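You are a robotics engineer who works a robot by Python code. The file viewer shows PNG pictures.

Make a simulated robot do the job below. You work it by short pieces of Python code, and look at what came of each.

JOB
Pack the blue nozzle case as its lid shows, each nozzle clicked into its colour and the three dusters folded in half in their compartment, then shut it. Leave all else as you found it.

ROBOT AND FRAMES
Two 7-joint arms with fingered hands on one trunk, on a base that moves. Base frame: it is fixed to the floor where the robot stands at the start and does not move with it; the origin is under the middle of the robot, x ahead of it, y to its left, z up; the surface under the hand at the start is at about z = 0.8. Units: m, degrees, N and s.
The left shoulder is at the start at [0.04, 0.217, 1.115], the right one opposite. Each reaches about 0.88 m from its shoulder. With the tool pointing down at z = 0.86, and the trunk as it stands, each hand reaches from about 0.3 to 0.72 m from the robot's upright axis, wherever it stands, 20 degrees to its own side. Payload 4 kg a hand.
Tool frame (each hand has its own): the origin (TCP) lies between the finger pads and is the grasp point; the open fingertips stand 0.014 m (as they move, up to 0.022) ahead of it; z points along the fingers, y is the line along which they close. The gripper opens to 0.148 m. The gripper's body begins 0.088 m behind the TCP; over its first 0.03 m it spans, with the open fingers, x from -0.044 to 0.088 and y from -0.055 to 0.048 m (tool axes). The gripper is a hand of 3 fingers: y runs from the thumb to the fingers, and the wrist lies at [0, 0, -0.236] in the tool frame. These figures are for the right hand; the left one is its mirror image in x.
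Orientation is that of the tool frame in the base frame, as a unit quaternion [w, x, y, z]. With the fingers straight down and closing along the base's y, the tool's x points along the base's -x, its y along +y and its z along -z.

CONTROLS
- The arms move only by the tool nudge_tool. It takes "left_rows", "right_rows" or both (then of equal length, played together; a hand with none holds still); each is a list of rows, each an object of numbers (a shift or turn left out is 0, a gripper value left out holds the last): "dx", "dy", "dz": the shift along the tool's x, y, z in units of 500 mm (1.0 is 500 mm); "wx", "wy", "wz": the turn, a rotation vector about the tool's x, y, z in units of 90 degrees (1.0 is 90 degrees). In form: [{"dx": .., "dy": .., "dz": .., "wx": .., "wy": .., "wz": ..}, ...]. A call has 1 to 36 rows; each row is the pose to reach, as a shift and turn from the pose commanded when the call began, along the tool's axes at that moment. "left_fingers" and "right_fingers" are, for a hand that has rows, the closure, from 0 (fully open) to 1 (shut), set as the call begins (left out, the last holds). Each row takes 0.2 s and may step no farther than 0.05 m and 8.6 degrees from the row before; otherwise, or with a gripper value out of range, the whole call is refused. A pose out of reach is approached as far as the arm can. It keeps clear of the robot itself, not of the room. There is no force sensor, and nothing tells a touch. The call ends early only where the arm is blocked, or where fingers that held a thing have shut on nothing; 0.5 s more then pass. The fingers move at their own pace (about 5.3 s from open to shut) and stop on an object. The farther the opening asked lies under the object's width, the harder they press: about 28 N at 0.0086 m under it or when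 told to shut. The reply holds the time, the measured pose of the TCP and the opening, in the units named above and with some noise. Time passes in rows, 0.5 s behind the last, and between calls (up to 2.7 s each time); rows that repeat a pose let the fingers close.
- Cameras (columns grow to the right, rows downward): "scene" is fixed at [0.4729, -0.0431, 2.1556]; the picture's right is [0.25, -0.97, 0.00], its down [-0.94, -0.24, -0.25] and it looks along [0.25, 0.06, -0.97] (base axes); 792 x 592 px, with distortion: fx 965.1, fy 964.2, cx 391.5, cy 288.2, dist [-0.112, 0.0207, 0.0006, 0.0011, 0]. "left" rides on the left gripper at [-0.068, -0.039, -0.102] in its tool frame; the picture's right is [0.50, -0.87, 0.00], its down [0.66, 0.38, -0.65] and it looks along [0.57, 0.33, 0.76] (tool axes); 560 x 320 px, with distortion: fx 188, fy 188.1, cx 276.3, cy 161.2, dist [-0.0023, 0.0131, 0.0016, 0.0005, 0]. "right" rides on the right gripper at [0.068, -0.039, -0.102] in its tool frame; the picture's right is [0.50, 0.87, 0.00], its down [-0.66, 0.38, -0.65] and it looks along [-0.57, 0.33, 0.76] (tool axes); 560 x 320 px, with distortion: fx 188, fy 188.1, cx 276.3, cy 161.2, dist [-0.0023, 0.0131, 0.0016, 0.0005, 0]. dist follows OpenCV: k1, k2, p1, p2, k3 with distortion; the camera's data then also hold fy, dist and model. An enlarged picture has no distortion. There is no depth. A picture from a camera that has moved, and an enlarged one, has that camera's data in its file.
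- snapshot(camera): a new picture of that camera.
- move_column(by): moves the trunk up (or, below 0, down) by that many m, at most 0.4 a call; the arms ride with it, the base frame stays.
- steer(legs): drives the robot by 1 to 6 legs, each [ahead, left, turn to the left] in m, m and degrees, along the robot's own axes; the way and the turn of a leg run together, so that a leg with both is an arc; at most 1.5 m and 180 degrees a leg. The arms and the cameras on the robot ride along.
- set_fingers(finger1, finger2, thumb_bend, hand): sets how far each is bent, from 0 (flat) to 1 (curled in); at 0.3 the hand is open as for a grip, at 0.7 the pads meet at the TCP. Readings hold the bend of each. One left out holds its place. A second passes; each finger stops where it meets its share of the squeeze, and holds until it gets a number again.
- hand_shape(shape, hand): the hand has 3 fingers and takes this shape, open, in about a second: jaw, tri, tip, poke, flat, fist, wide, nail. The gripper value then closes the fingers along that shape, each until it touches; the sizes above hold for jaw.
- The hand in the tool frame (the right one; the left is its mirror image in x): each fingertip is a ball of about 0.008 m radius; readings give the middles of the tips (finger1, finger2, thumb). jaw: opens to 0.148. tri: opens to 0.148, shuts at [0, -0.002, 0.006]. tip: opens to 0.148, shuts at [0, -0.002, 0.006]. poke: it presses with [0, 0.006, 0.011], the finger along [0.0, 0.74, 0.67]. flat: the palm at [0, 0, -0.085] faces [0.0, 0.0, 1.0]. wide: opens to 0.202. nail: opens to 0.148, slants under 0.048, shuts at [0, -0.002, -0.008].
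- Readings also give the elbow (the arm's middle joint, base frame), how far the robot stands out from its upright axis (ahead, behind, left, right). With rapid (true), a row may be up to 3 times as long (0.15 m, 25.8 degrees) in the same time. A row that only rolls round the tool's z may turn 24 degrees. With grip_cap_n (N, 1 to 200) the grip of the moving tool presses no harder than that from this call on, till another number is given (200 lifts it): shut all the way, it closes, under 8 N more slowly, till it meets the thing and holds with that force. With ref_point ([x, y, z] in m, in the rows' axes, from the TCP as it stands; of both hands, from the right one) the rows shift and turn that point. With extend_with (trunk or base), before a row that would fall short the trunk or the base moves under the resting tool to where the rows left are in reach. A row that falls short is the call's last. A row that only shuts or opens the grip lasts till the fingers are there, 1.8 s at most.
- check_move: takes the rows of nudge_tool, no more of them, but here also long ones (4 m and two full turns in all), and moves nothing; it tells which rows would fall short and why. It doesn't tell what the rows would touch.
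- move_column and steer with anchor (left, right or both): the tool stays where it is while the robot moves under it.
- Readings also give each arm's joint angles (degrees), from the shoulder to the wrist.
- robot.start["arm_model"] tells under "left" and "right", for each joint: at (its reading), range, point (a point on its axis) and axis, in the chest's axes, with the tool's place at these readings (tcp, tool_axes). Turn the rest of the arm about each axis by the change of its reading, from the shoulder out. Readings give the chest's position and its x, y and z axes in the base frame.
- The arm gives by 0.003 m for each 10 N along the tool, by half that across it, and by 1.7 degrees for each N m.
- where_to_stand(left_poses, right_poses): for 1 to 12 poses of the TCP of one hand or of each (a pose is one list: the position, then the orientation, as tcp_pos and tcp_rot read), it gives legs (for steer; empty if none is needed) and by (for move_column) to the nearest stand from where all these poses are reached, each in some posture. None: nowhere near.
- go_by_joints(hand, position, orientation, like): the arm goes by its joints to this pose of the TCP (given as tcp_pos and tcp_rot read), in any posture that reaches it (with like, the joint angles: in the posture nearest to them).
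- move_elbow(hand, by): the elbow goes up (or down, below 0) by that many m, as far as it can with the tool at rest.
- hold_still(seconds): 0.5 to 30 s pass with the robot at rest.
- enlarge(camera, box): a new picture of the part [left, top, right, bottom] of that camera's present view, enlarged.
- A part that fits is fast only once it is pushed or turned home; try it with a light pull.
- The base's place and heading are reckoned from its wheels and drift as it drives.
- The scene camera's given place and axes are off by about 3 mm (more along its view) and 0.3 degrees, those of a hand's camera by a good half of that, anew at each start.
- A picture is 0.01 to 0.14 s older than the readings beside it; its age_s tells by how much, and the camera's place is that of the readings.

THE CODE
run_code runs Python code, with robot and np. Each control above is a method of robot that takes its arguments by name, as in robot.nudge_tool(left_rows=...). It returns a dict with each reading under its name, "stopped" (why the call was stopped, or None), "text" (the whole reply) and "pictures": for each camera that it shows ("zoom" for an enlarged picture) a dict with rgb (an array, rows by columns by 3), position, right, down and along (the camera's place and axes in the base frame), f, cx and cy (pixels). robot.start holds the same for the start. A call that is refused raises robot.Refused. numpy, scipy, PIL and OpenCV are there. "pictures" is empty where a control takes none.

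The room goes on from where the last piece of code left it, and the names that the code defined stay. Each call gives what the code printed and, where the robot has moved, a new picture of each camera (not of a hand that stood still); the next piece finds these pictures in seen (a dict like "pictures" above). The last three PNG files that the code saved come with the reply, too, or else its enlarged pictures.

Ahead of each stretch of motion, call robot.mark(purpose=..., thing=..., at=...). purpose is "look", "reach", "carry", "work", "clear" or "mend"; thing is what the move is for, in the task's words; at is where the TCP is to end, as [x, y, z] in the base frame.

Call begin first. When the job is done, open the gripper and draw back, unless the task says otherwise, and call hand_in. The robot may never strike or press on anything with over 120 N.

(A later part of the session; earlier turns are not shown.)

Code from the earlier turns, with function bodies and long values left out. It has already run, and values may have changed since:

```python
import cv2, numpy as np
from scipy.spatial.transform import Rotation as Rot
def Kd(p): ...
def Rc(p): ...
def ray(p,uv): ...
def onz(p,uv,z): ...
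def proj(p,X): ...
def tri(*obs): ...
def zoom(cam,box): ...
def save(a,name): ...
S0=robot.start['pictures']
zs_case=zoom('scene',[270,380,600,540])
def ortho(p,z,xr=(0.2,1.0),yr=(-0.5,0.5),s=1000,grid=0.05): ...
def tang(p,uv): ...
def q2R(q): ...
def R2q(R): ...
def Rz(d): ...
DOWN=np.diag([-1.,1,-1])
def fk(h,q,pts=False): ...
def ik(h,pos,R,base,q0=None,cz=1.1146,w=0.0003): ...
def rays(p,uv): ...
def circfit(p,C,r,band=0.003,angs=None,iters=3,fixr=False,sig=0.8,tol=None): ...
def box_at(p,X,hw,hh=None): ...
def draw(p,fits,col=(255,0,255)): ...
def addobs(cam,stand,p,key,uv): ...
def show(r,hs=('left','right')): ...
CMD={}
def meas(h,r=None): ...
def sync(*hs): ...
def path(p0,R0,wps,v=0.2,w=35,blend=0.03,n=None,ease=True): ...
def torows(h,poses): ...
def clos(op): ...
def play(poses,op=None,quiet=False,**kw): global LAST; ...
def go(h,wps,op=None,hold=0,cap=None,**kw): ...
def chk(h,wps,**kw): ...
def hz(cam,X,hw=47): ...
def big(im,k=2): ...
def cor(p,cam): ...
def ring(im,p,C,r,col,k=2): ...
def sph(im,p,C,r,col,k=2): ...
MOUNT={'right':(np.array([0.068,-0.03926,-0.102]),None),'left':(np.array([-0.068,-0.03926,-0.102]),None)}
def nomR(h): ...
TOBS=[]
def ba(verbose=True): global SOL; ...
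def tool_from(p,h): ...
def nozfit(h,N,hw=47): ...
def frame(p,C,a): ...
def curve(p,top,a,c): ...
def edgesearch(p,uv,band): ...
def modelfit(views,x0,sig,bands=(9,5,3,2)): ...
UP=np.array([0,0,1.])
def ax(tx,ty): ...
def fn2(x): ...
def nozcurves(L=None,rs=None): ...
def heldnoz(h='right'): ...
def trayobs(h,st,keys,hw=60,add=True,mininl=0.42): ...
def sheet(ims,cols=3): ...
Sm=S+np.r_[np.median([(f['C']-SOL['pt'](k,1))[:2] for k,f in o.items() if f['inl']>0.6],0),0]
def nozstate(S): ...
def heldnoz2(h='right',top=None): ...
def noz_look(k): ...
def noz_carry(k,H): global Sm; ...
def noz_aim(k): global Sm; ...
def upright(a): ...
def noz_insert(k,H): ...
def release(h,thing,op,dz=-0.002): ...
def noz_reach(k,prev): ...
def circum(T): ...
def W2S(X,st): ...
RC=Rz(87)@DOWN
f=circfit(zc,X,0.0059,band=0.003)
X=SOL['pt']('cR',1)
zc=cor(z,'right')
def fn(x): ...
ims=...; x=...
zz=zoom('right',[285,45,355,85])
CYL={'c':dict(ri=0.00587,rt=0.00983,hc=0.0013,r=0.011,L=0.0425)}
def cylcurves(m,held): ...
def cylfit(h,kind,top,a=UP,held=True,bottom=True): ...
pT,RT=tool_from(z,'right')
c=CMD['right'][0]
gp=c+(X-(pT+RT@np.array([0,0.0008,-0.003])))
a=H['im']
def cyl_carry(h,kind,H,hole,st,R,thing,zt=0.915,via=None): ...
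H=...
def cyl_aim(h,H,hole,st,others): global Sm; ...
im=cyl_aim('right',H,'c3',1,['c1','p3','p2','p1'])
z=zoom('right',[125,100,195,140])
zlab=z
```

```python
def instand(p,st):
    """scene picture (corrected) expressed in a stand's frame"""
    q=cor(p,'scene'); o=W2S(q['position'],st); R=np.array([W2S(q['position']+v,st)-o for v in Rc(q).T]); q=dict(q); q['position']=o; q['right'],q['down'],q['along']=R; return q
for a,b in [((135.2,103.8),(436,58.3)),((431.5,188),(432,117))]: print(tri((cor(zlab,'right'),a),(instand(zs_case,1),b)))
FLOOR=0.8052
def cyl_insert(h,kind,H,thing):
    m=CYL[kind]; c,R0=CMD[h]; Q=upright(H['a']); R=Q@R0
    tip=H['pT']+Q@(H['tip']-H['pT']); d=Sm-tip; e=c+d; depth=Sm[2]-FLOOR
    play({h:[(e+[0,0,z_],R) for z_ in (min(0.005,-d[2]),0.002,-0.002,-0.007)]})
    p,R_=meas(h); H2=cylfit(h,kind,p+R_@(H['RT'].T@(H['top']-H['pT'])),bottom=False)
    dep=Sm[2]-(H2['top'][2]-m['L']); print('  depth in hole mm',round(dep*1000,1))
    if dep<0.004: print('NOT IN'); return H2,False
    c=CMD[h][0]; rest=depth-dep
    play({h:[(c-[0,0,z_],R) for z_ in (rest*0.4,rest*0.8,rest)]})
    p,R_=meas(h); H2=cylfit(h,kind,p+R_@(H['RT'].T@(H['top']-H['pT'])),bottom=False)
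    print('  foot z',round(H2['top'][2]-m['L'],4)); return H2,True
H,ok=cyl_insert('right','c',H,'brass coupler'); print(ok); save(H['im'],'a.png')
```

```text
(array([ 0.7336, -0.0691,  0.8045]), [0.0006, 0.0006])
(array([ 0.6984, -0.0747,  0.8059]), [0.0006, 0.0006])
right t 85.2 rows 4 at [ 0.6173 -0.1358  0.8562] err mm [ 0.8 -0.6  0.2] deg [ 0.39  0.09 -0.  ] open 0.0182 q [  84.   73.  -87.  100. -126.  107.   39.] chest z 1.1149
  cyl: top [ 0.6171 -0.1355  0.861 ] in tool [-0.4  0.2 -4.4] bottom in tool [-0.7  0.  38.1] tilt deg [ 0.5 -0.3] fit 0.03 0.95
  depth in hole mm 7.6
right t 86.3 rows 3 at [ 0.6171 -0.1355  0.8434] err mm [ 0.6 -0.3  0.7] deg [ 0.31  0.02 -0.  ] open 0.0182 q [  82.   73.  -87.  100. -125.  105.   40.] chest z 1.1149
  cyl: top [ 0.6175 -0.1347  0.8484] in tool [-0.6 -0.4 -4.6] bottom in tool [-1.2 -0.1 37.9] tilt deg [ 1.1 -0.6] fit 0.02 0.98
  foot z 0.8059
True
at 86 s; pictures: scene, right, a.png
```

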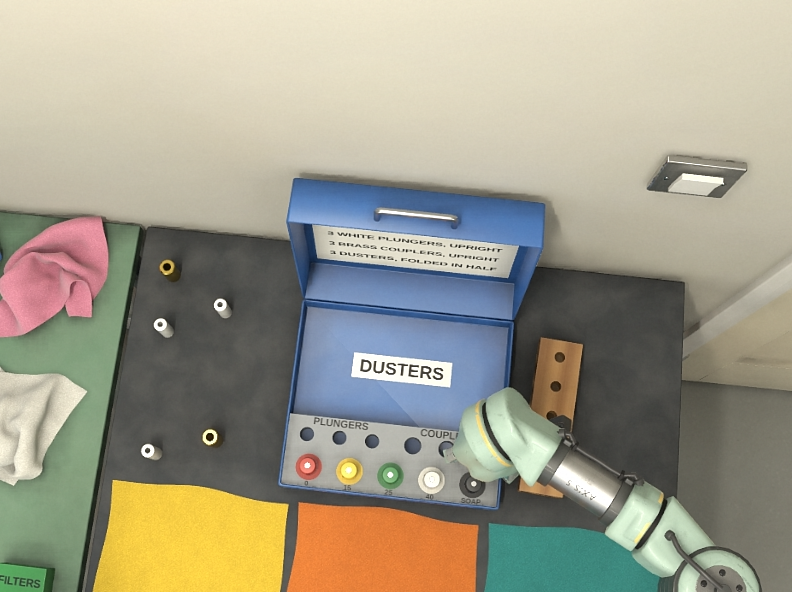

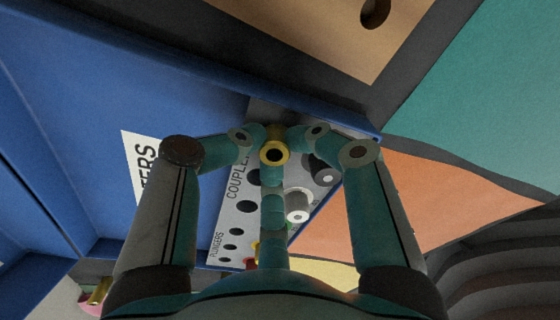

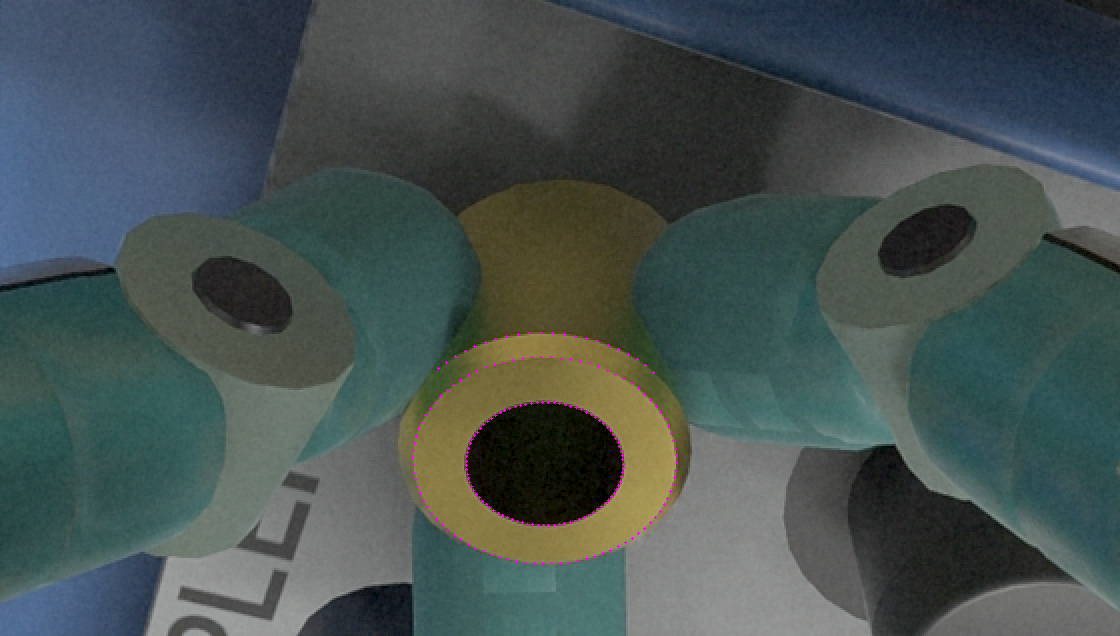

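```python
c,R=CMD['right']
robot.mark(purpose='clear',thing='brass coupler',at=[c[0],c[1],0.92])
r=play({'right':[(c-[0,0,0.0005],R)]*3+[(c+[0,0,d],R) for d in (0.008,0.025,0.05,0.07,0.078)]},{'right':0.036})
ba(False)
def case_frame(st):
    o=SOL['pt']('grn',st); d=SOL['pt']('red',st)-SOL['pt']('blk',st); yaw=np.degrees(np.arctan2(d[1],d[0]))-90
    return np.r_[o[:2],0],yaw
def C2B(X,st=None):
    o,yaw=case_frame(ST if st is None else st); return o+np.asarray(X,float)@Rz(yaw).T
def B2C(X,st=None):
    o,yaw=case_frame(ST if st is None else st); return (np.asarray(X,float)-o)@Rz(yaw)
def incase(p,cam,st):
    q=cor(p,cam); st=0 if cam=='scene' else st; o,yaw=case_frame(st); q['position']=B2C(q['position'],st); q['right'],q['down'],q['along']=Rc(q).T@Rz(yaw); q.pop('_g',None); return q
ST=1; print(case_frame(1))
s=robot.snapshot(camera='right')['pictures']['right']; sc=robot.snapshot(camera='scene')['pictures']['scene']
A=dict(xr=(-0.36,0.04),yr=(-0.45,0.45),s=1200)
save(np.vstack([ortho(incase(sc,'scene',0),0.803,**A),ortho(incase(S0['left'],'left',0),0.803,**A),ortho(incase(s,'right',1),0.803,**A)]),'a.png')
```

```text
right t 89.3 rows 8 at [ 0.6165 -0.1364  0.9214] err mm [-0.  -1.2  0.7] deg [ 0.39  0.09 -0.  ] open 0.0366 q [  93.   73.  -86.  100. -128.  120.   33.] chest z 1.1149
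(array([ 0.5572, -0.0219,  0.    ]), np.float64(7.513737751859594))
at 89 s; pictures: scene, right, a.png
```

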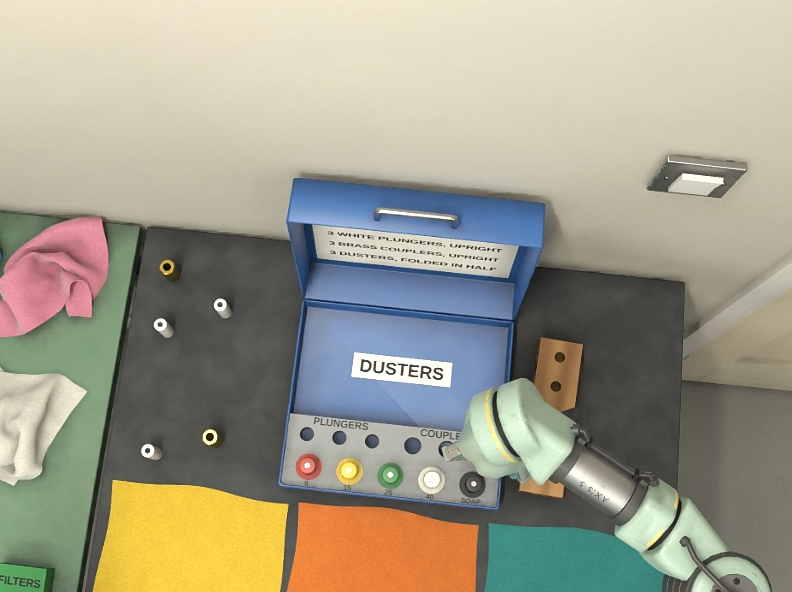

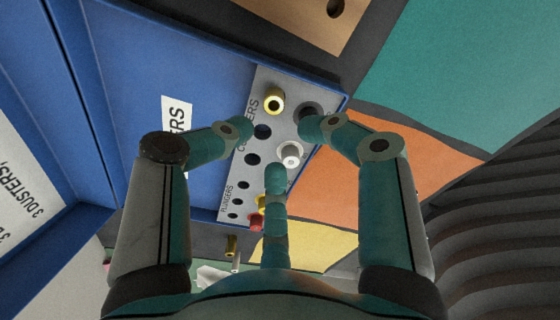

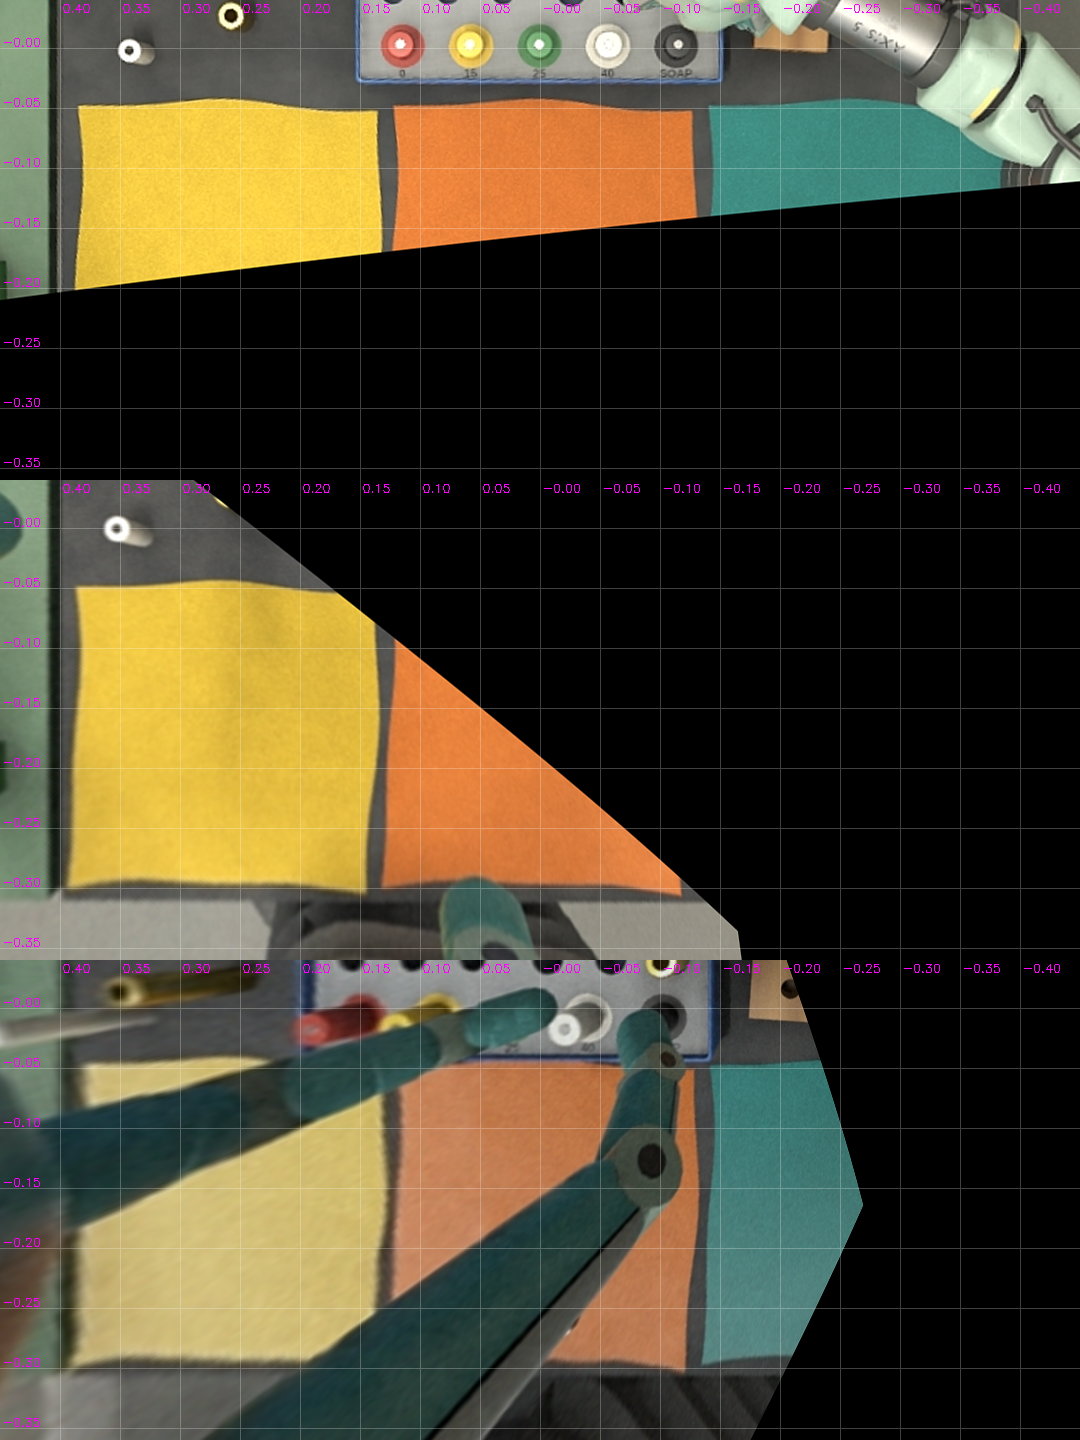

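```python
def Rx(d): return Rot.from_euler('x',d,degrees=True).as_matrix()
def Ry(d): return Rot.from_euler('y',d,degrees=True).as_matrix()
SG={'left':1,'right':-1}
def Rcl(h,tilt=0,lean=8):
    return Ry(-tilt)@Rx(-SG[h]*lean)@Rz(60 if h=='right' else 120)@DOWN
def toB(p,R): return C2B(p),Rz(case_frame(ST)[1])@R
baseD=(-0.0128,-0.1021,7.5)
for h in('right','left'):
    q=None
    for nm,p,t in [('orange',(-0.176,-0.004+SG[h]*0.095,0.815),0),('orange up',(-0.176,-0.004+SG[h]*0.095,0.99),0),('yellow',(-0.176,0.259+SG[h]*0.095,0.815),0),('yel up',(-0.176,0.259+SG[h]*0.095,0.99),0),('teal',(-0.176,-0.267+SG[h]*0.095,0.815),0),('teal up',(-0.176,-0.267+SG[h]*0.095,0.99),0),
                   ('far hi',(0.2,SG[h]*0.1,0.98),35),('far',(0.215,SG[h]*0.1,0.925),35),('far2',(0.235,SG[h]*0.1,0.94),40),('near',(0.1,SG[h]*0.1,0.835),15)]:
        q,e,el=ik(h,*toB(p,Rcl(h,t)),baseD,None); print(h,nm,q.round(0),round(e,4),el.round(3))
```

```text
right orange [  79.   34.  -89.  121. -130.   98.   86.] 0.0 [ 0.39  -0.455  1.054]
right orange up [  96.   33.  -77.  119. -115.  115.   80.] 0.0 [ 0.395 -0.448  1.16 ]
right yellow [  79.   -8.  -90.   87. -132.   99.   94.] 0.0 [ 0.395 -0.193  1.051]
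right yel up [  98.   -8.  -80.   85. -120.  112.   88.] 0.0 [ 0.395 -0.188  1.172]
right teal [  83.   72.  -94.  115. -117.   90.   46.] 0.0 [ 0.241 -0.632  1.096]
right teal up [ 105.   70.  -88.  113. -114.  120.   34.] 0.0 [ 0.243 -0.629  1.156]
right far hi [  93.   12.  -85.   49. -127.   75.   46.] 0.0 [ 0.422 -0.316  1.14 ]
right far [  88.    9.  -84.   41. -126.   69.   44.] 0.0 [ 0.422 -0.297  1.108]
right far2 [  88.    8.  -84.   39. -127.   63.   45.] 0.0 [ 0.421 -0.29   1.11 ]
right near [  83.   17.  -87.   61. -125.   85.   50.] 0.0 [ 0.419 -0.348  1.075]
left orange [  55.   30.  -58.  121. -160.  136.   57.] 0.0 [0.255 0.31  0.941]
left orange up [  77.   26.  -50.  119. -155.  161.   49.] 0.0 [0.311 0.297 1.06 ]
left yellow [  78.   73.  -89.  114. -118.   92.   43.] 0.0 [0.088 0.468 1.089]
left yel up [ 100.   71.  -82.  112. -117.  124.   30.] 0.0 [0.096 0.465 1.145]
left teal [  65.   -8.  -73.   89. -159.  124.   76.] 0.0 [0.336 0.079 0.975]
left teal up [  83.  -12.  -61.   87. -159.  147.   66.] 0.0 [0.361 0.058 1.089]
left far hi [  87.   13.  -67.   50. -144.   85.   38.] 0.0 [0.351 0.216 1.108]
left far [  83.   11.  -69.   43. -141.   76.   38.] 0.0 [0.354 0.199 1.084]
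left far2 [  83.    9.  -68.   41. -142.   70.   38.] 0.0 [0.356 0.193 1.087]
left near [  75.   18.  -68.   63. -144.   98.   40.] 0.0 [0.332 0.243 1.033]
at 89 s; pictures: none, as the robot has not moved
```

```python
robot.mark(purpose='reach',thing='orange duster',at=C2B([-0.178,-0.1,0.815]).tolist())
r=robot.steer(legs=[[0,0,-36]],anchor='right'); LAST=r; show(r); sync()
```

```text
t 94.8 stopped None base [-0.0142, -0.0999, 8.0] chest [-0.0098, -0.1006, 1.1149]
left [0.37   0.1354 1.1023] z-axis [ 0.    -0.002 -1.   ] yaw 7.9 open 0.1478 q [119.2, 39.7, -86.7, 107.8, -108.2, 129.5, -64.7] elbow [0.223, 0.363, 1.263]
right [ 0.6171 -0.128   0.9218] z-axis [-0.013 -0.007 -1.   ] yaw 87.7 open 0.0366 q [94.4, 15.3, -89.8, 59.1, -125.1, 115.1, 16.0] elbow [0.42, -0.328, 1.143]
at 95 s; pictures: scene, right, left
```

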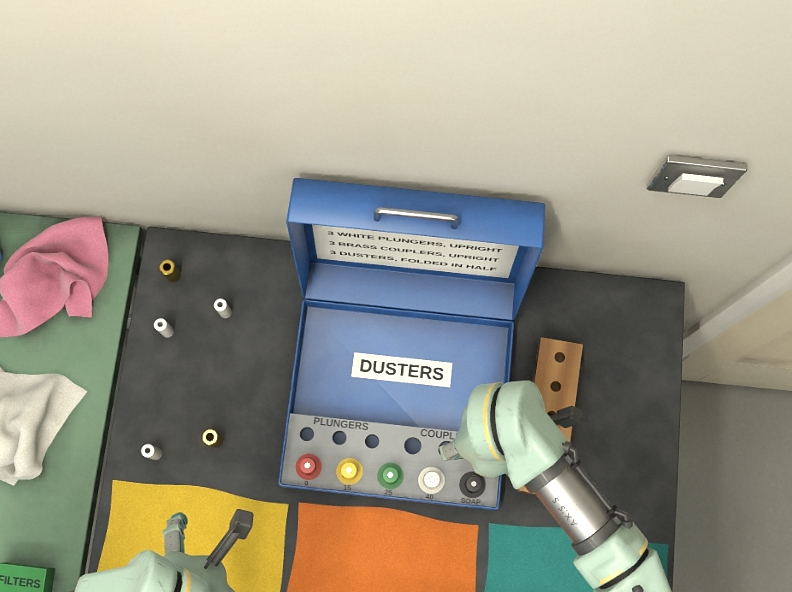

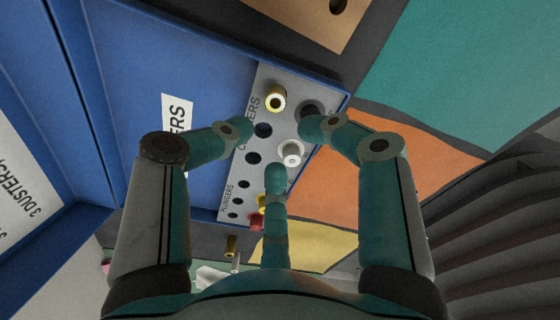

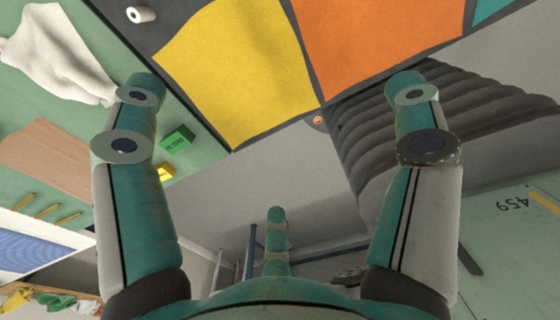

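```python
def register(h,st,keys,guess,hw=60):
    s=robot.snapshot(camera=h)['pictures'][h]; ims=[]
    for k in keys:
        X=guess(k); z=zoom(h,box_at(s,X,hw)); zc=cor(z,h); rr={'p':0.0097,'c':0.0117}.get(k[0],0.018) if k[1] in '123' else 0.018
        f=circfit(zc,X,rr,band=0.006,fixr=True,iters=4)
        if f is None: continue
        print(k,((f['C']-X)*1000).round(1),round(f['inl'],2)); ims.append(draw(zc,[f]))
        if f['inl']>0.7: addobs(h,st,z,k,f['uv'])
    return ims
s=cor(seen['right'],'right'); d0=onz(s,(254,158),0.8255)-SOL['pt']('c1',1); print(d0)
ims=register('right',2,['c1','c2','p3','p2','p1'],lambda k:SOL['pt'](k,1)+d0)
ba(); ST=2; print(case_frame(2)); save(sheet(ims),'a.png')
print('base in case axes',B2C([LAST['robot x, y, heading'][0],LAST['robot x, y, heading'][1],0]))
```

```text
[-0.0021  0.0048 -0.0008]
c1 [1.1 0.9 0. ] 1.0
c2 [1.4 0.7 0. ] 0.92
p3 [0.5 1.2 0. ] 1.0
p2 [0.2 1.4 0. ] 1.0
p1 [-0.3  1.7  0. ] 1.0
cost 18.0 obs 76
tray [ 3.59  2.1   0.27 -0.16 -0.11] +- [0.89 0.67 1.08 1.83 0.76]
scene [-0.34 -0.65  1.65  2.1  -0.57  0.17] +- [2.66 2.67 1.44 2.09 2.01 1.84]
right [ 1.   -0.53 -1.82 -3.23 -1.92 -2.16] +- [0.26 0.68 0.95 0.96 1.28 1.09]
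left [ 0. -0. -0. -0. -0. -0.] +- [1.7 1.7 1.7 3.  3.  3. ]
('st', 1) [  0.32   2.42 -10.09] +- [0.79 1.12 1.56]
('st', 2) [-0.77  2.41 -1.95] +- [1.08 1.56 2.09]
(array([ 0.5562, -0.0174,  0.    ]), np.float64(7.983236551045906))
base in case axes [-0.5764 -0.0025  0.    ]
at 95 s; pictures: a.png
```

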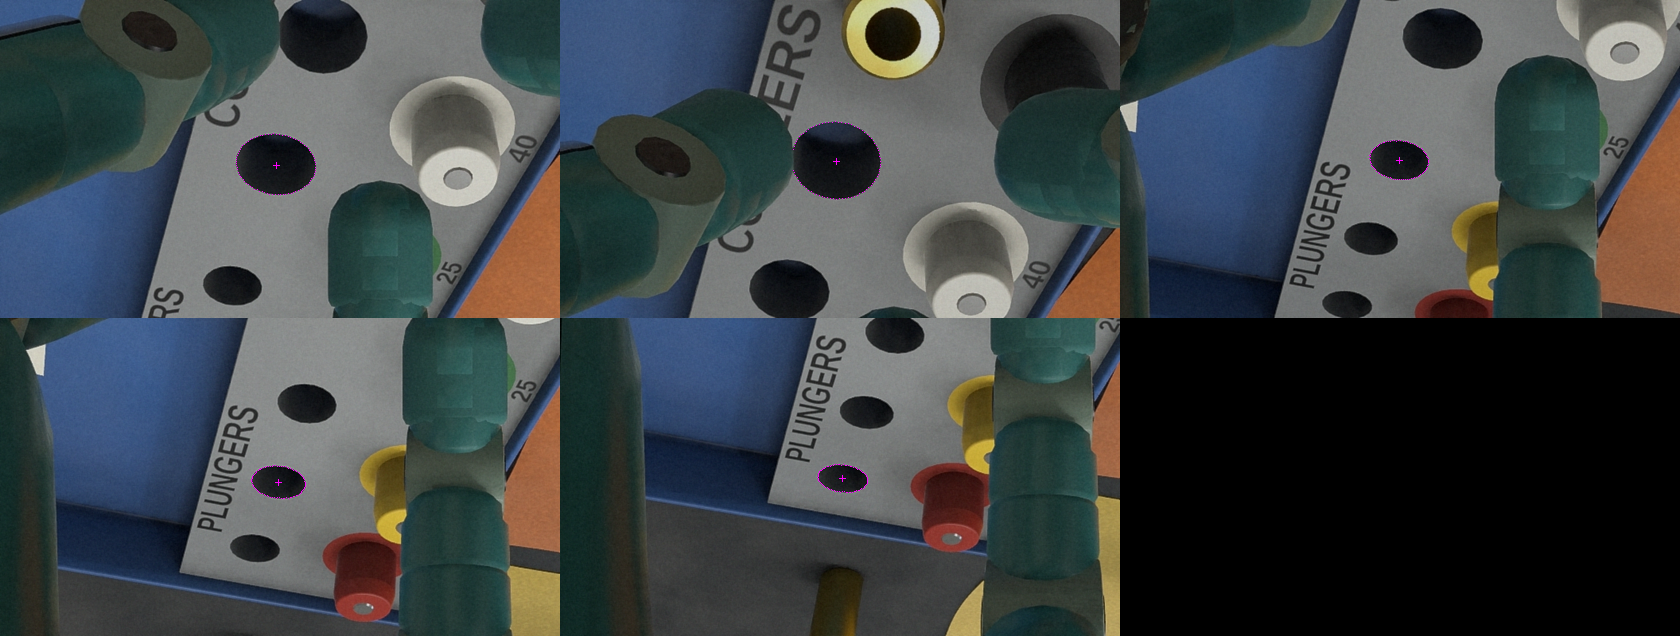

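```python
TAB=0.802
def midtool(h,r): return np.array([-SG[h]*0.433*r,-0.25*r,0.006])
def tipspose(h,m,r,tilt=0,lean=8):
    """base pose of the TCP that puts the middle of the pinching tips at m (case axes)"""
    R=Rcl(h,tilt,lean); return toB(np.array(m)-R@midtool(h,r),R)
def go2(wps,op=None,v=0.2,w=36,blend=0.03,hold=0,n=None,**kw):
    if n is None: n=max(len(path(*CMD[h],wps[h],v=v,w=w,blend=blend)) for h in wps)
    ps={h:path(*CMD[h],wps[h],v=v,w=w,blend=blend,n=n) for h in wps}
    for h in ps: ps[h]+=[ps[h][-1]]*hold
    return play(ps,op if op is None or isinstance(op,dict) else {h:op for h in wps},**kw)
DU={'orange':{'left':(-0.174,0.123),'right':(-0.178,-0.131)},'yellow':{'left':(-0.174,0.386),'right':(-0.178,0.132)},'teal':{'left':(-0.174,-0.140),'right':(-0.178,-0.394)}}
INB=0.022; R0_=0.033
def pinchpt(d,h,z): u,v=DU[d][h]; return np.array([u,v-SG[h]*INB,z])
r=go2({h:[tipspose(h,pinchpt('orange',h,TAB+0.010+0.03),R0_)] for h in SG},op=0.05)
show(r)
```

```text
left t 99.6 rows 19 at [0.3711 0.0428 0.8507] err mm [-1.  -0.3  0.5] deg [ 0.14  0.04 -0.34] open 0.0491 q [  71.   32.  -72.  122. -140.  120.   75.] chest z 1.1156
right t 99.6 rows 19 at [ 0.3924 -0.1351  0.8497] err mm [-0.6 -0.4 -0.5] deg [-0.23 -0.23  0.27] open 0.0504 q [  74.   33.  -76.  123. -137.  115.   79.] chest z 1.1156
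t 99.6 stopped None base [-0.0142, -0.0999, 8.0] chest [-0.0103, -0.1014, 1.1156]
left [0.3711 0.0428 0.8507] z-axis [ 0.018 -0.136 -0.991] yaw 127.4 open 0.0491 q [71.1, 32.5, -71.8, 122.1, -140.0, 119.6, 74.8] elbow [0.276, 0.332, 1.021]
right [ 0.3924 -0.1351  0.8497] z-axis [-0.016  0.134 -0.991] yaw 68.5 open 0.0504 q [73.8, 33.3, -75.7, 123.1, -136.8, 115.1, 78.9] elbow [0.387, -0.442, 1.034]
at 100 s; pictures: scene, right, left
```

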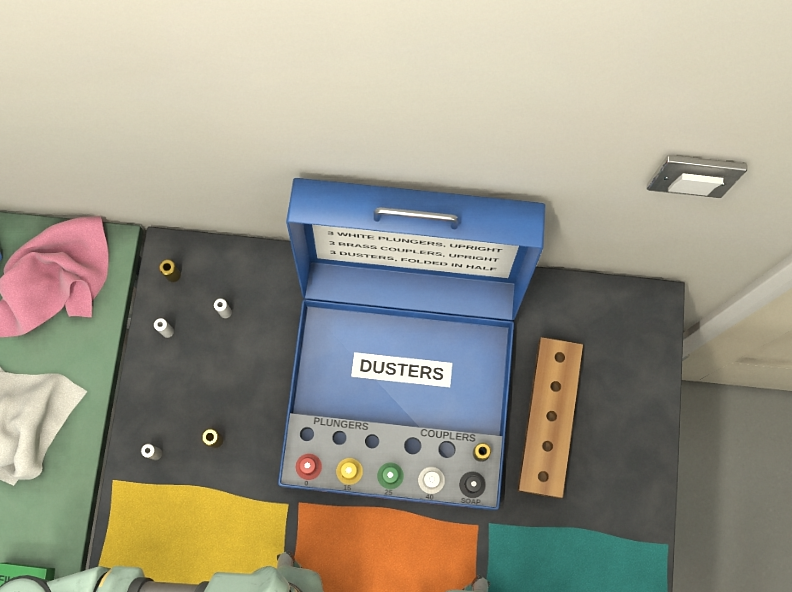

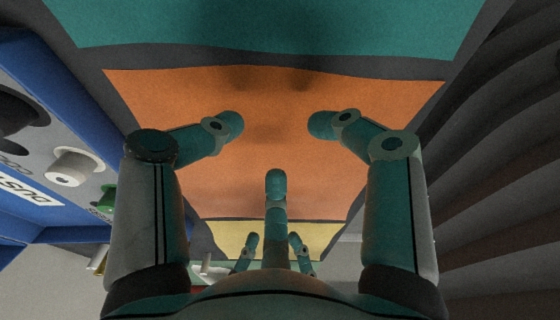

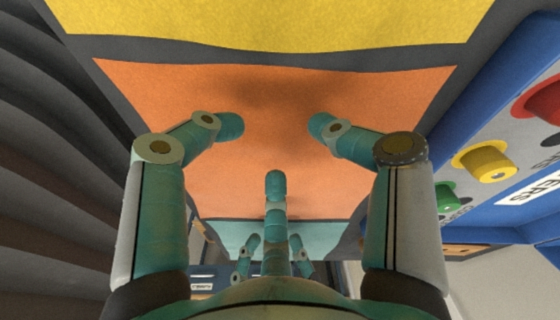

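```python
def corner(cam,uv,hw=24):
    p=robot.snapshot(camera=cam)['pictures'][cam]; H_,W_=p['rgb'].shape[:2]; hh=int(hw*H_/W_)
    z=zoom(cam,[uv[0]-hw,uv[1]-hh,uv[0]+hw,uv[1]+hh]); o,v=ray(p,uv); g=proj(z,o+v)
    gray=cv2.GaussianBlur(z['rgb'].astype(np.float32).max(2),(0,0),1.5)
    c=cv2.cornerSubPix(gray,np.array([[g]],np.float32),(28,28),(3,3),(3,100,0.001))[0,0]
    im=z['rgb'].copy(); cv2.drawMarker(im,(int(c[0]),int(c[1])),(255,0,255),0,15,1); im=np.pad(im,((100,100),(100,100),(0,0)))[int(c[1]):int(c[1])+200,int(c[0]):int(c[0])+200]
    return z,c,im
CO={'oFR':[('scene',(478,525)),('right',(103,69))],'oFL':[('scene',(299,503)),('left',(457,66))],'tFL':[('scene',(489,524)),('right',(78,47))],'yFR':[('scene',(288,505)),('left',(466,42))],
    'oNR':[('right',(444,81)),('left',(200,218))],'oNL':[('left',(92,58)),('right',(346,221))]}
ims=[]; CRN={}
for k,L in CO.items():
    ob=[]
    for cam,uv in L:
        z,c,im=corner(cam,uv); ims.append(im); ob.append((incase(z,cam,2),c)); CRN.setdefault(k,[]).append((cam,z,c))
    print(k,tri(*ob),[onz(p,c,0.804) for p,c in ob])
save(sheet(ims,6),'a.png')
p,R=meas('left'); ims=[]
for T_ in [p+R@np.array(t) for t in LAST['left_fingertips']]:
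    z=hz('left',T_); im=big(z['rgb']); sph(im,z,T_,0.008,(255,255,0)); ims.append(im[118:518,360:760])
save(np.hstack(ims),'b.png'); print(LAST['left_fingertips'],LAST['left_bend'],LAST['right_bend'])
```

```text
oFR (array([-0.0523, -0.1272,  0.8013]), [0.0, 0.0]) [array([-0.0524, -0.127 ,  0.804 ]), array([-0.0548, -0.1283,  0.804 ])]
oFL (array([-0.0485,  0.1214,  0.8034]), [0.0007, 0.0007]) [array([-0.0482,  0.1219,  0.804 ]), array([-0.0495,  0.1211,  0.804 ])]
tFL (array([-0.0481, -0.1407,  0.8026]), [0.0, 0.0]) [array([-0.0482, -0.1406,  0.804 ]), array([-0.0495, -0.1412,  0.804 ])]
yFR (array([-0.0527,  0.1348,  0.8024]), [0.0008, 0.0008]) [array([-0.0524,  0.1353,  0.804 ]), array([-0.0545,  0.1346,  0.804 ])]
oNR (array([-0.3036, -0.1209,  0.8049]), [0.0006, 0.0006]) [array([-0.3036, -0.1207,  0.804 ]), array([-0.3054, -0.1238,  0.804 ])]
oNL (array([-0.3   ,  0.1272,  0.8021]), [0.0002, 0.0002]) [array([-0.2986,  0.1278,  0.804 ]), array([-0.2982,  0.1227,  0.804 ])]
[[-0.0284, 0.016, 0.0064], [0.0278, 0.0172, 0.0063], [0.0002, -0.0328, 0.006]] [0.57, 0.57, 0.56] [0.57, 0.57, 0.56]
at 100 s; pictures: a.png, b.png
```

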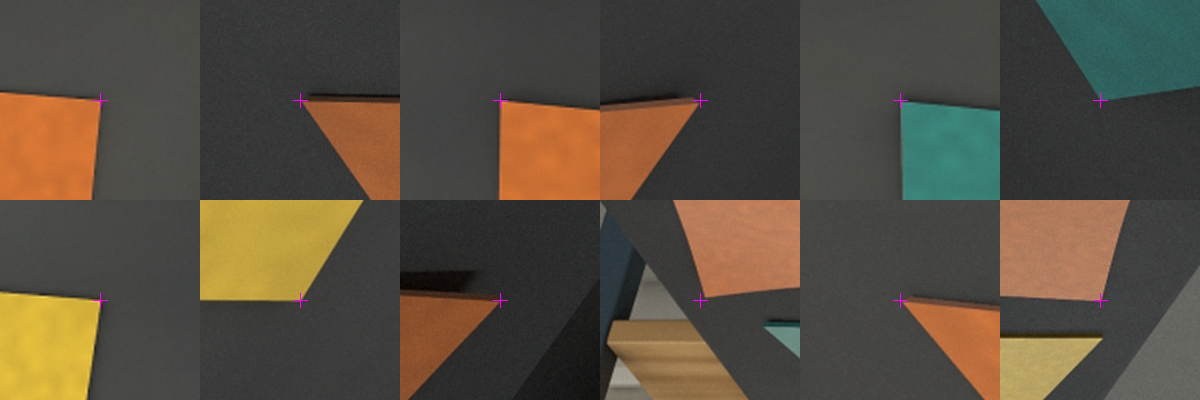

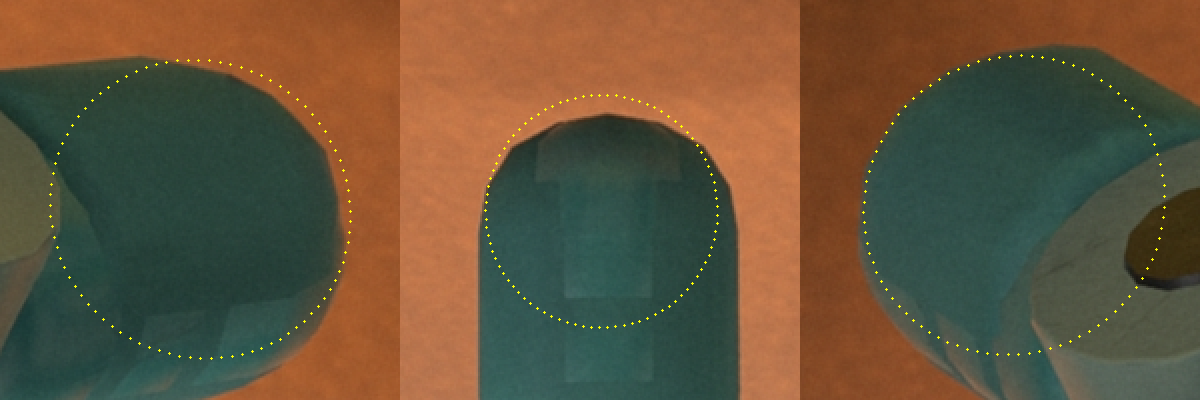

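```python
Xc=nomR('left').T@(np.array([0,0,0.006])-MOUNT['left'][0]); TOBS.append(('left',Xc,np.array([-0.0001,0.0009]),np.array([0.0003,0.0007])))
def tipsC(h,r=None):
    r=r or LAST; p,R=meas(h,r); return B2C(np.array([p+R@np.array(t) for t in r[h+'_fingertips']]))
robot.mark(purpose='reach',thing='orange duster',at=tipspose('right',pinchpt('orange','right',0.8075),R0_)[0].tolist())
r=play({h:[tipspose(h,pinchpt('orange',h,z_),R0_) for z_ in (0.835,0.824,0.815,0.810,0.8075)] for h in SG})
for h in SG: print(h,tipsC(h))
ims=[hz(h,meas(h)[0],110)['rgb'] for h in SG]; save(np.hstack(ims),'a.png')
```

```text
left t 100.8 rows 5 at [0.3709 0.0425 0.8187] err mm [-1.2 -0.6  3. ] deg [0.14 0.07 0.06] open 0.0492 q [  68.   33.  -74.  121. -143.  116.   75.] chest z 1.1157
right t 100.8 rows 5 at [ 0.3924 -0.1354  0.8173] err mm [-0.6 -0.7  1.6] deg [-0.23 -0.23  0.27] open 0.0508 q [  70.   34.  -78.  122. -140.  112.   79.] chest z 1.1157
left [[-0.2033  0.1006  0.8101]
 [-0.1762  0.0518  0.8169]
 [-0.1467  0.1004  0.8105]]
right [[-0.2066 -0.1084  0.8102]
 [-0.1788 -0.0612  0.8154]
 [-0.1505 -0.1103  0.8097]]
at 101 s; pictures: scene, right, left, a.png
```

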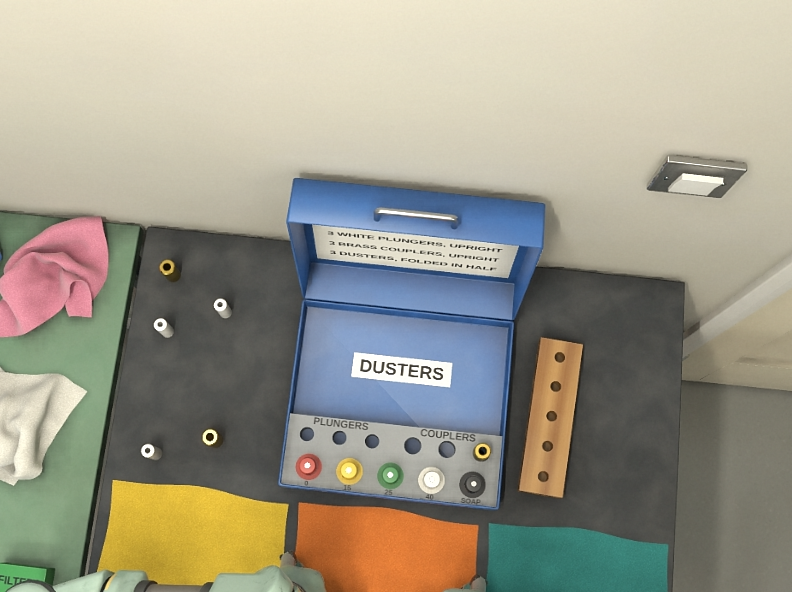

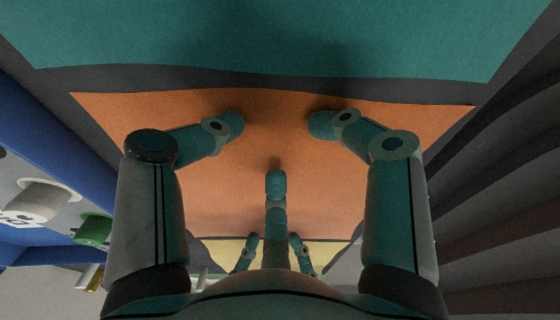

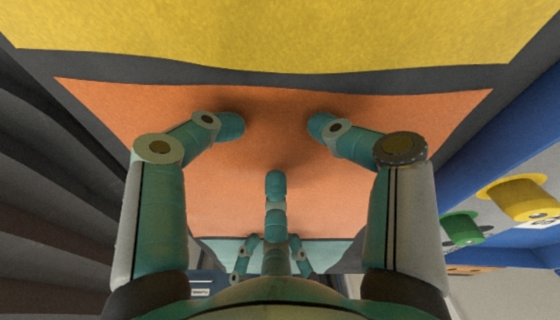

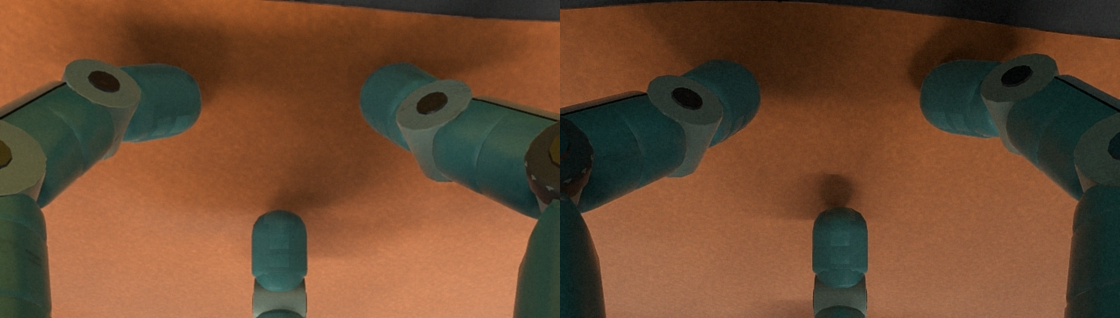

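```python
robot.mark(purpose='work',thing='orange duster',at=CMD['right'][0].tolist())
r=play({h:[tipspose(h,pinchpt('orange',h,0.8062),R0_)] for h in SG})
r=robot.set_fingers(finger1=0.73,thumb_bend=0.73,finger2=0.4,hand='right'); LAST=r
print(r['time_s'],r['stopped'],r['right_bend'],r['right_opening'],r['right_fingertips'],r['right_tcp_pos']); print(tipsC('right'))
```

```text
left t 101.3 rows 1 at [0.3708 0.0426 0.8183] err mm [-1.3 -0.5  3.9] deg [ 0.19 -0.09  0.08] open 0.0499 q [  68.   33.  -74.  121. -143.  116.   75.] chest z 1.1158
right t 101.3 rows 1 at [ 0.3924 -0.1355  0.8172] err mm [-0.6 -0.8  2.8] deg [-0.26 -0.38  0.17] open 0.0508 q [  70.   34.  -78.  122. -140.  112.   79.] chest z 1.1158
102.7 None [0.62, 0.4, 0.7] 0.0102 [[0.0204, 0.0088, 0.0065], [-0.0548, 0.0324, 0.0053], [0.0001, -0.0058, 0.0076]] [0.3943, -0.1364, 0.8178]
[[-0.1947 -0.1076  0.8094]
 [-0.1774 -0.0315  0.8211]
 [-0.1718 -0.0973  0.8099]]
at 103 s; pictures: scene, right
```

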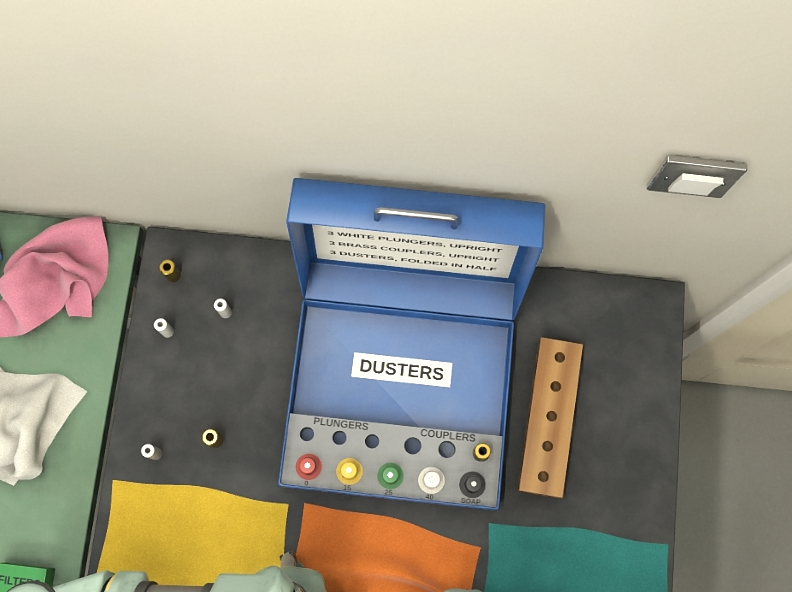

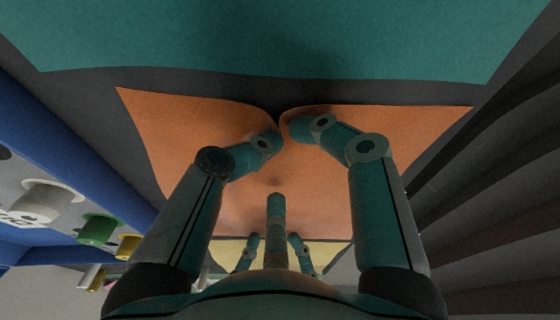

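```python
z=zoom('right',[205,85,345,185]); save(big((255*(z['rgb']/255.)**0.7).astype(np.uint8)),'a.png')
z=zoom('left',[180,150,380,270]); save(big(z['rgb']),'b.png')
z=zoom('scene',[270,480,510,592]); save(z['rgb'],'c.png')
print(r['text'])
```

```text
time_s: 102.7
left_tcp_pos: [0.3708, 0.0424, 0.8186]
left_tcp_rot: [0.056, 0.897, -0.437, 0.037]
left_opening: 0.0487
left_shape: jaw
left_bend: [0.57, 0.57, 0.57]
left_fingertips: [[-0.0275, 0.0162, 0.0059], [0.0278, 0.0172, 0.0063], [0.0002, -0.0328, 0.006]]
left_joint angles: [67.6, 32.6, -73.7, 121.0, -142.8, 116.6, 75.2]
left_elbow: [0.269, 0.331, 1.001]
right_tcp_pos: [0.3943, -0.1364, 0.8178]
right_tcp_rot: [0.035, -0.557, 0.828, 0.058]
right_opening: 0.0102
right_shape: fingers
right_bend: [0.62, 0.4, 0.7]
right_fingertips: [[0.0204, 0.0088, 0.0065], [-0.0548, 0.0324, 0.0053], [0.0001, -0.0058, 0.0076]]
right_joint angles: [70.3, 33.7, -77.7, 122.2, -140.2, 111.9, 79.1]
right_elbow: [0.38, -0.445, 1.015]
trunk travel left (down, up): [-0.286, 0.22]
robot x, y, heading: [-0.0142, -0.0999, 8.0]
stands out: [0.47, 0.28, 0.46, 0.46]
chest position: [-0.0114, -0.1019, 1.1156]
chest axes: [[0.9901, 0.1403, -0.0034], [-0.1403, 0.9901, 0.0003], [0.0034, 0.0001, 1.0]]
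at 103 s; pictures: a.png, b.png, c.png
```

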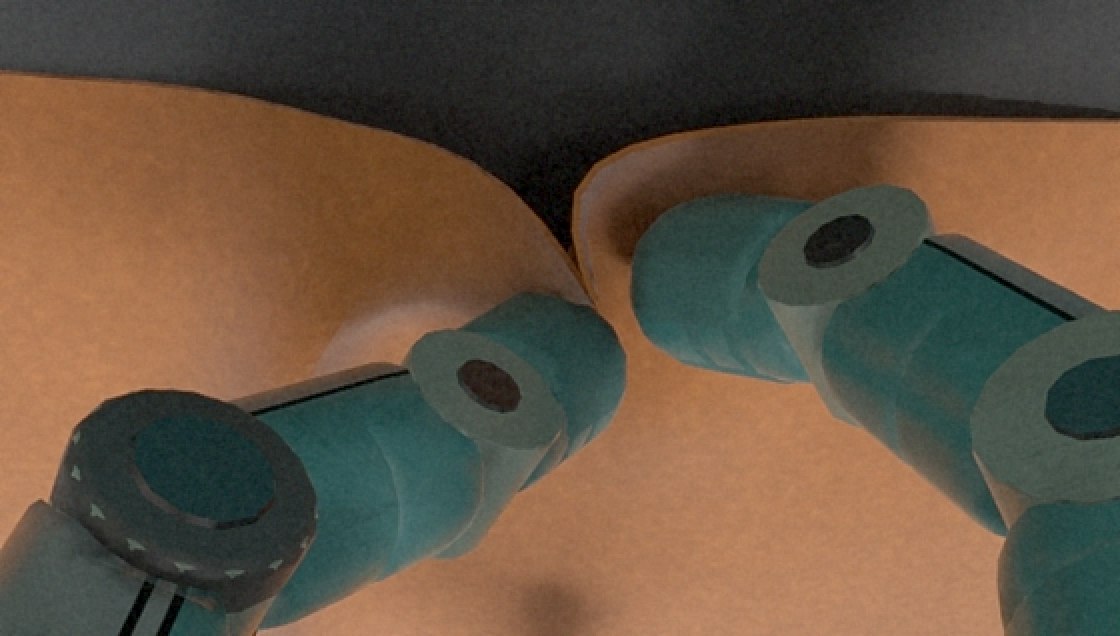

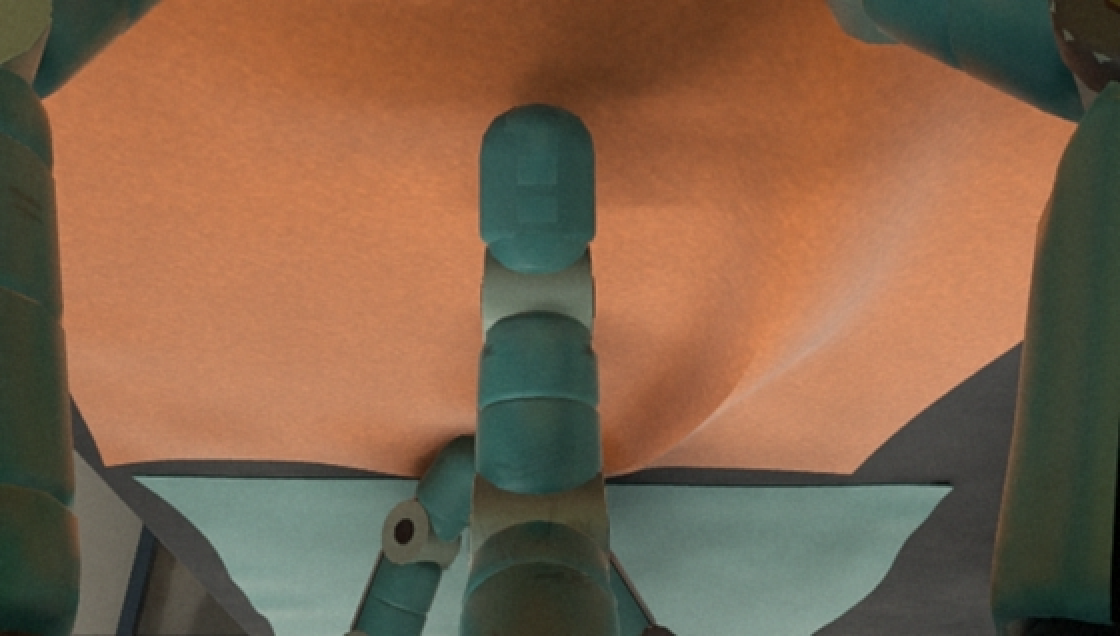

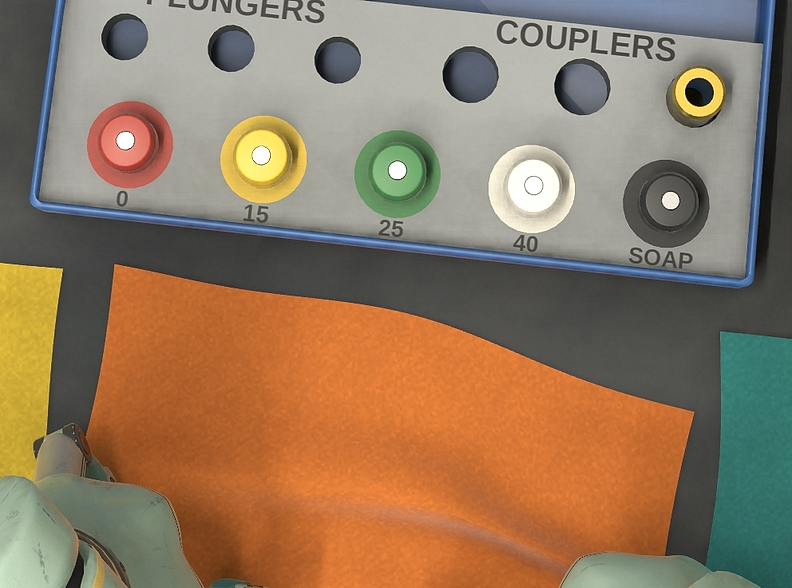

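```python
def enh(z,k=2,n=1):
    a=z['rgb'].astype(float); a=cv2.GaussianBlur(a,(0,0),0.8); lo,hi=np.percentile(a,0.5),np.percentile(a,99.7)
    return cv2.resize((255*np.clip((a-lo)/(hi-lo),0,1)**0.8).astype(np.uint8),None,fx=k,fy=k,interpolation=cv2.INTER_CUBIC)
z=zoom('right',[235,105,315,175]); save(enh(z,2.5),'a.png')
z=zoom('right',[180,130,370,260]); save(enh(z),'b.png')
z=zoom('left',[235,205,335,265]); save(enh(z),'c.png')
```

```text
at 103 s; pictures: a.png, b.png, c.png
```

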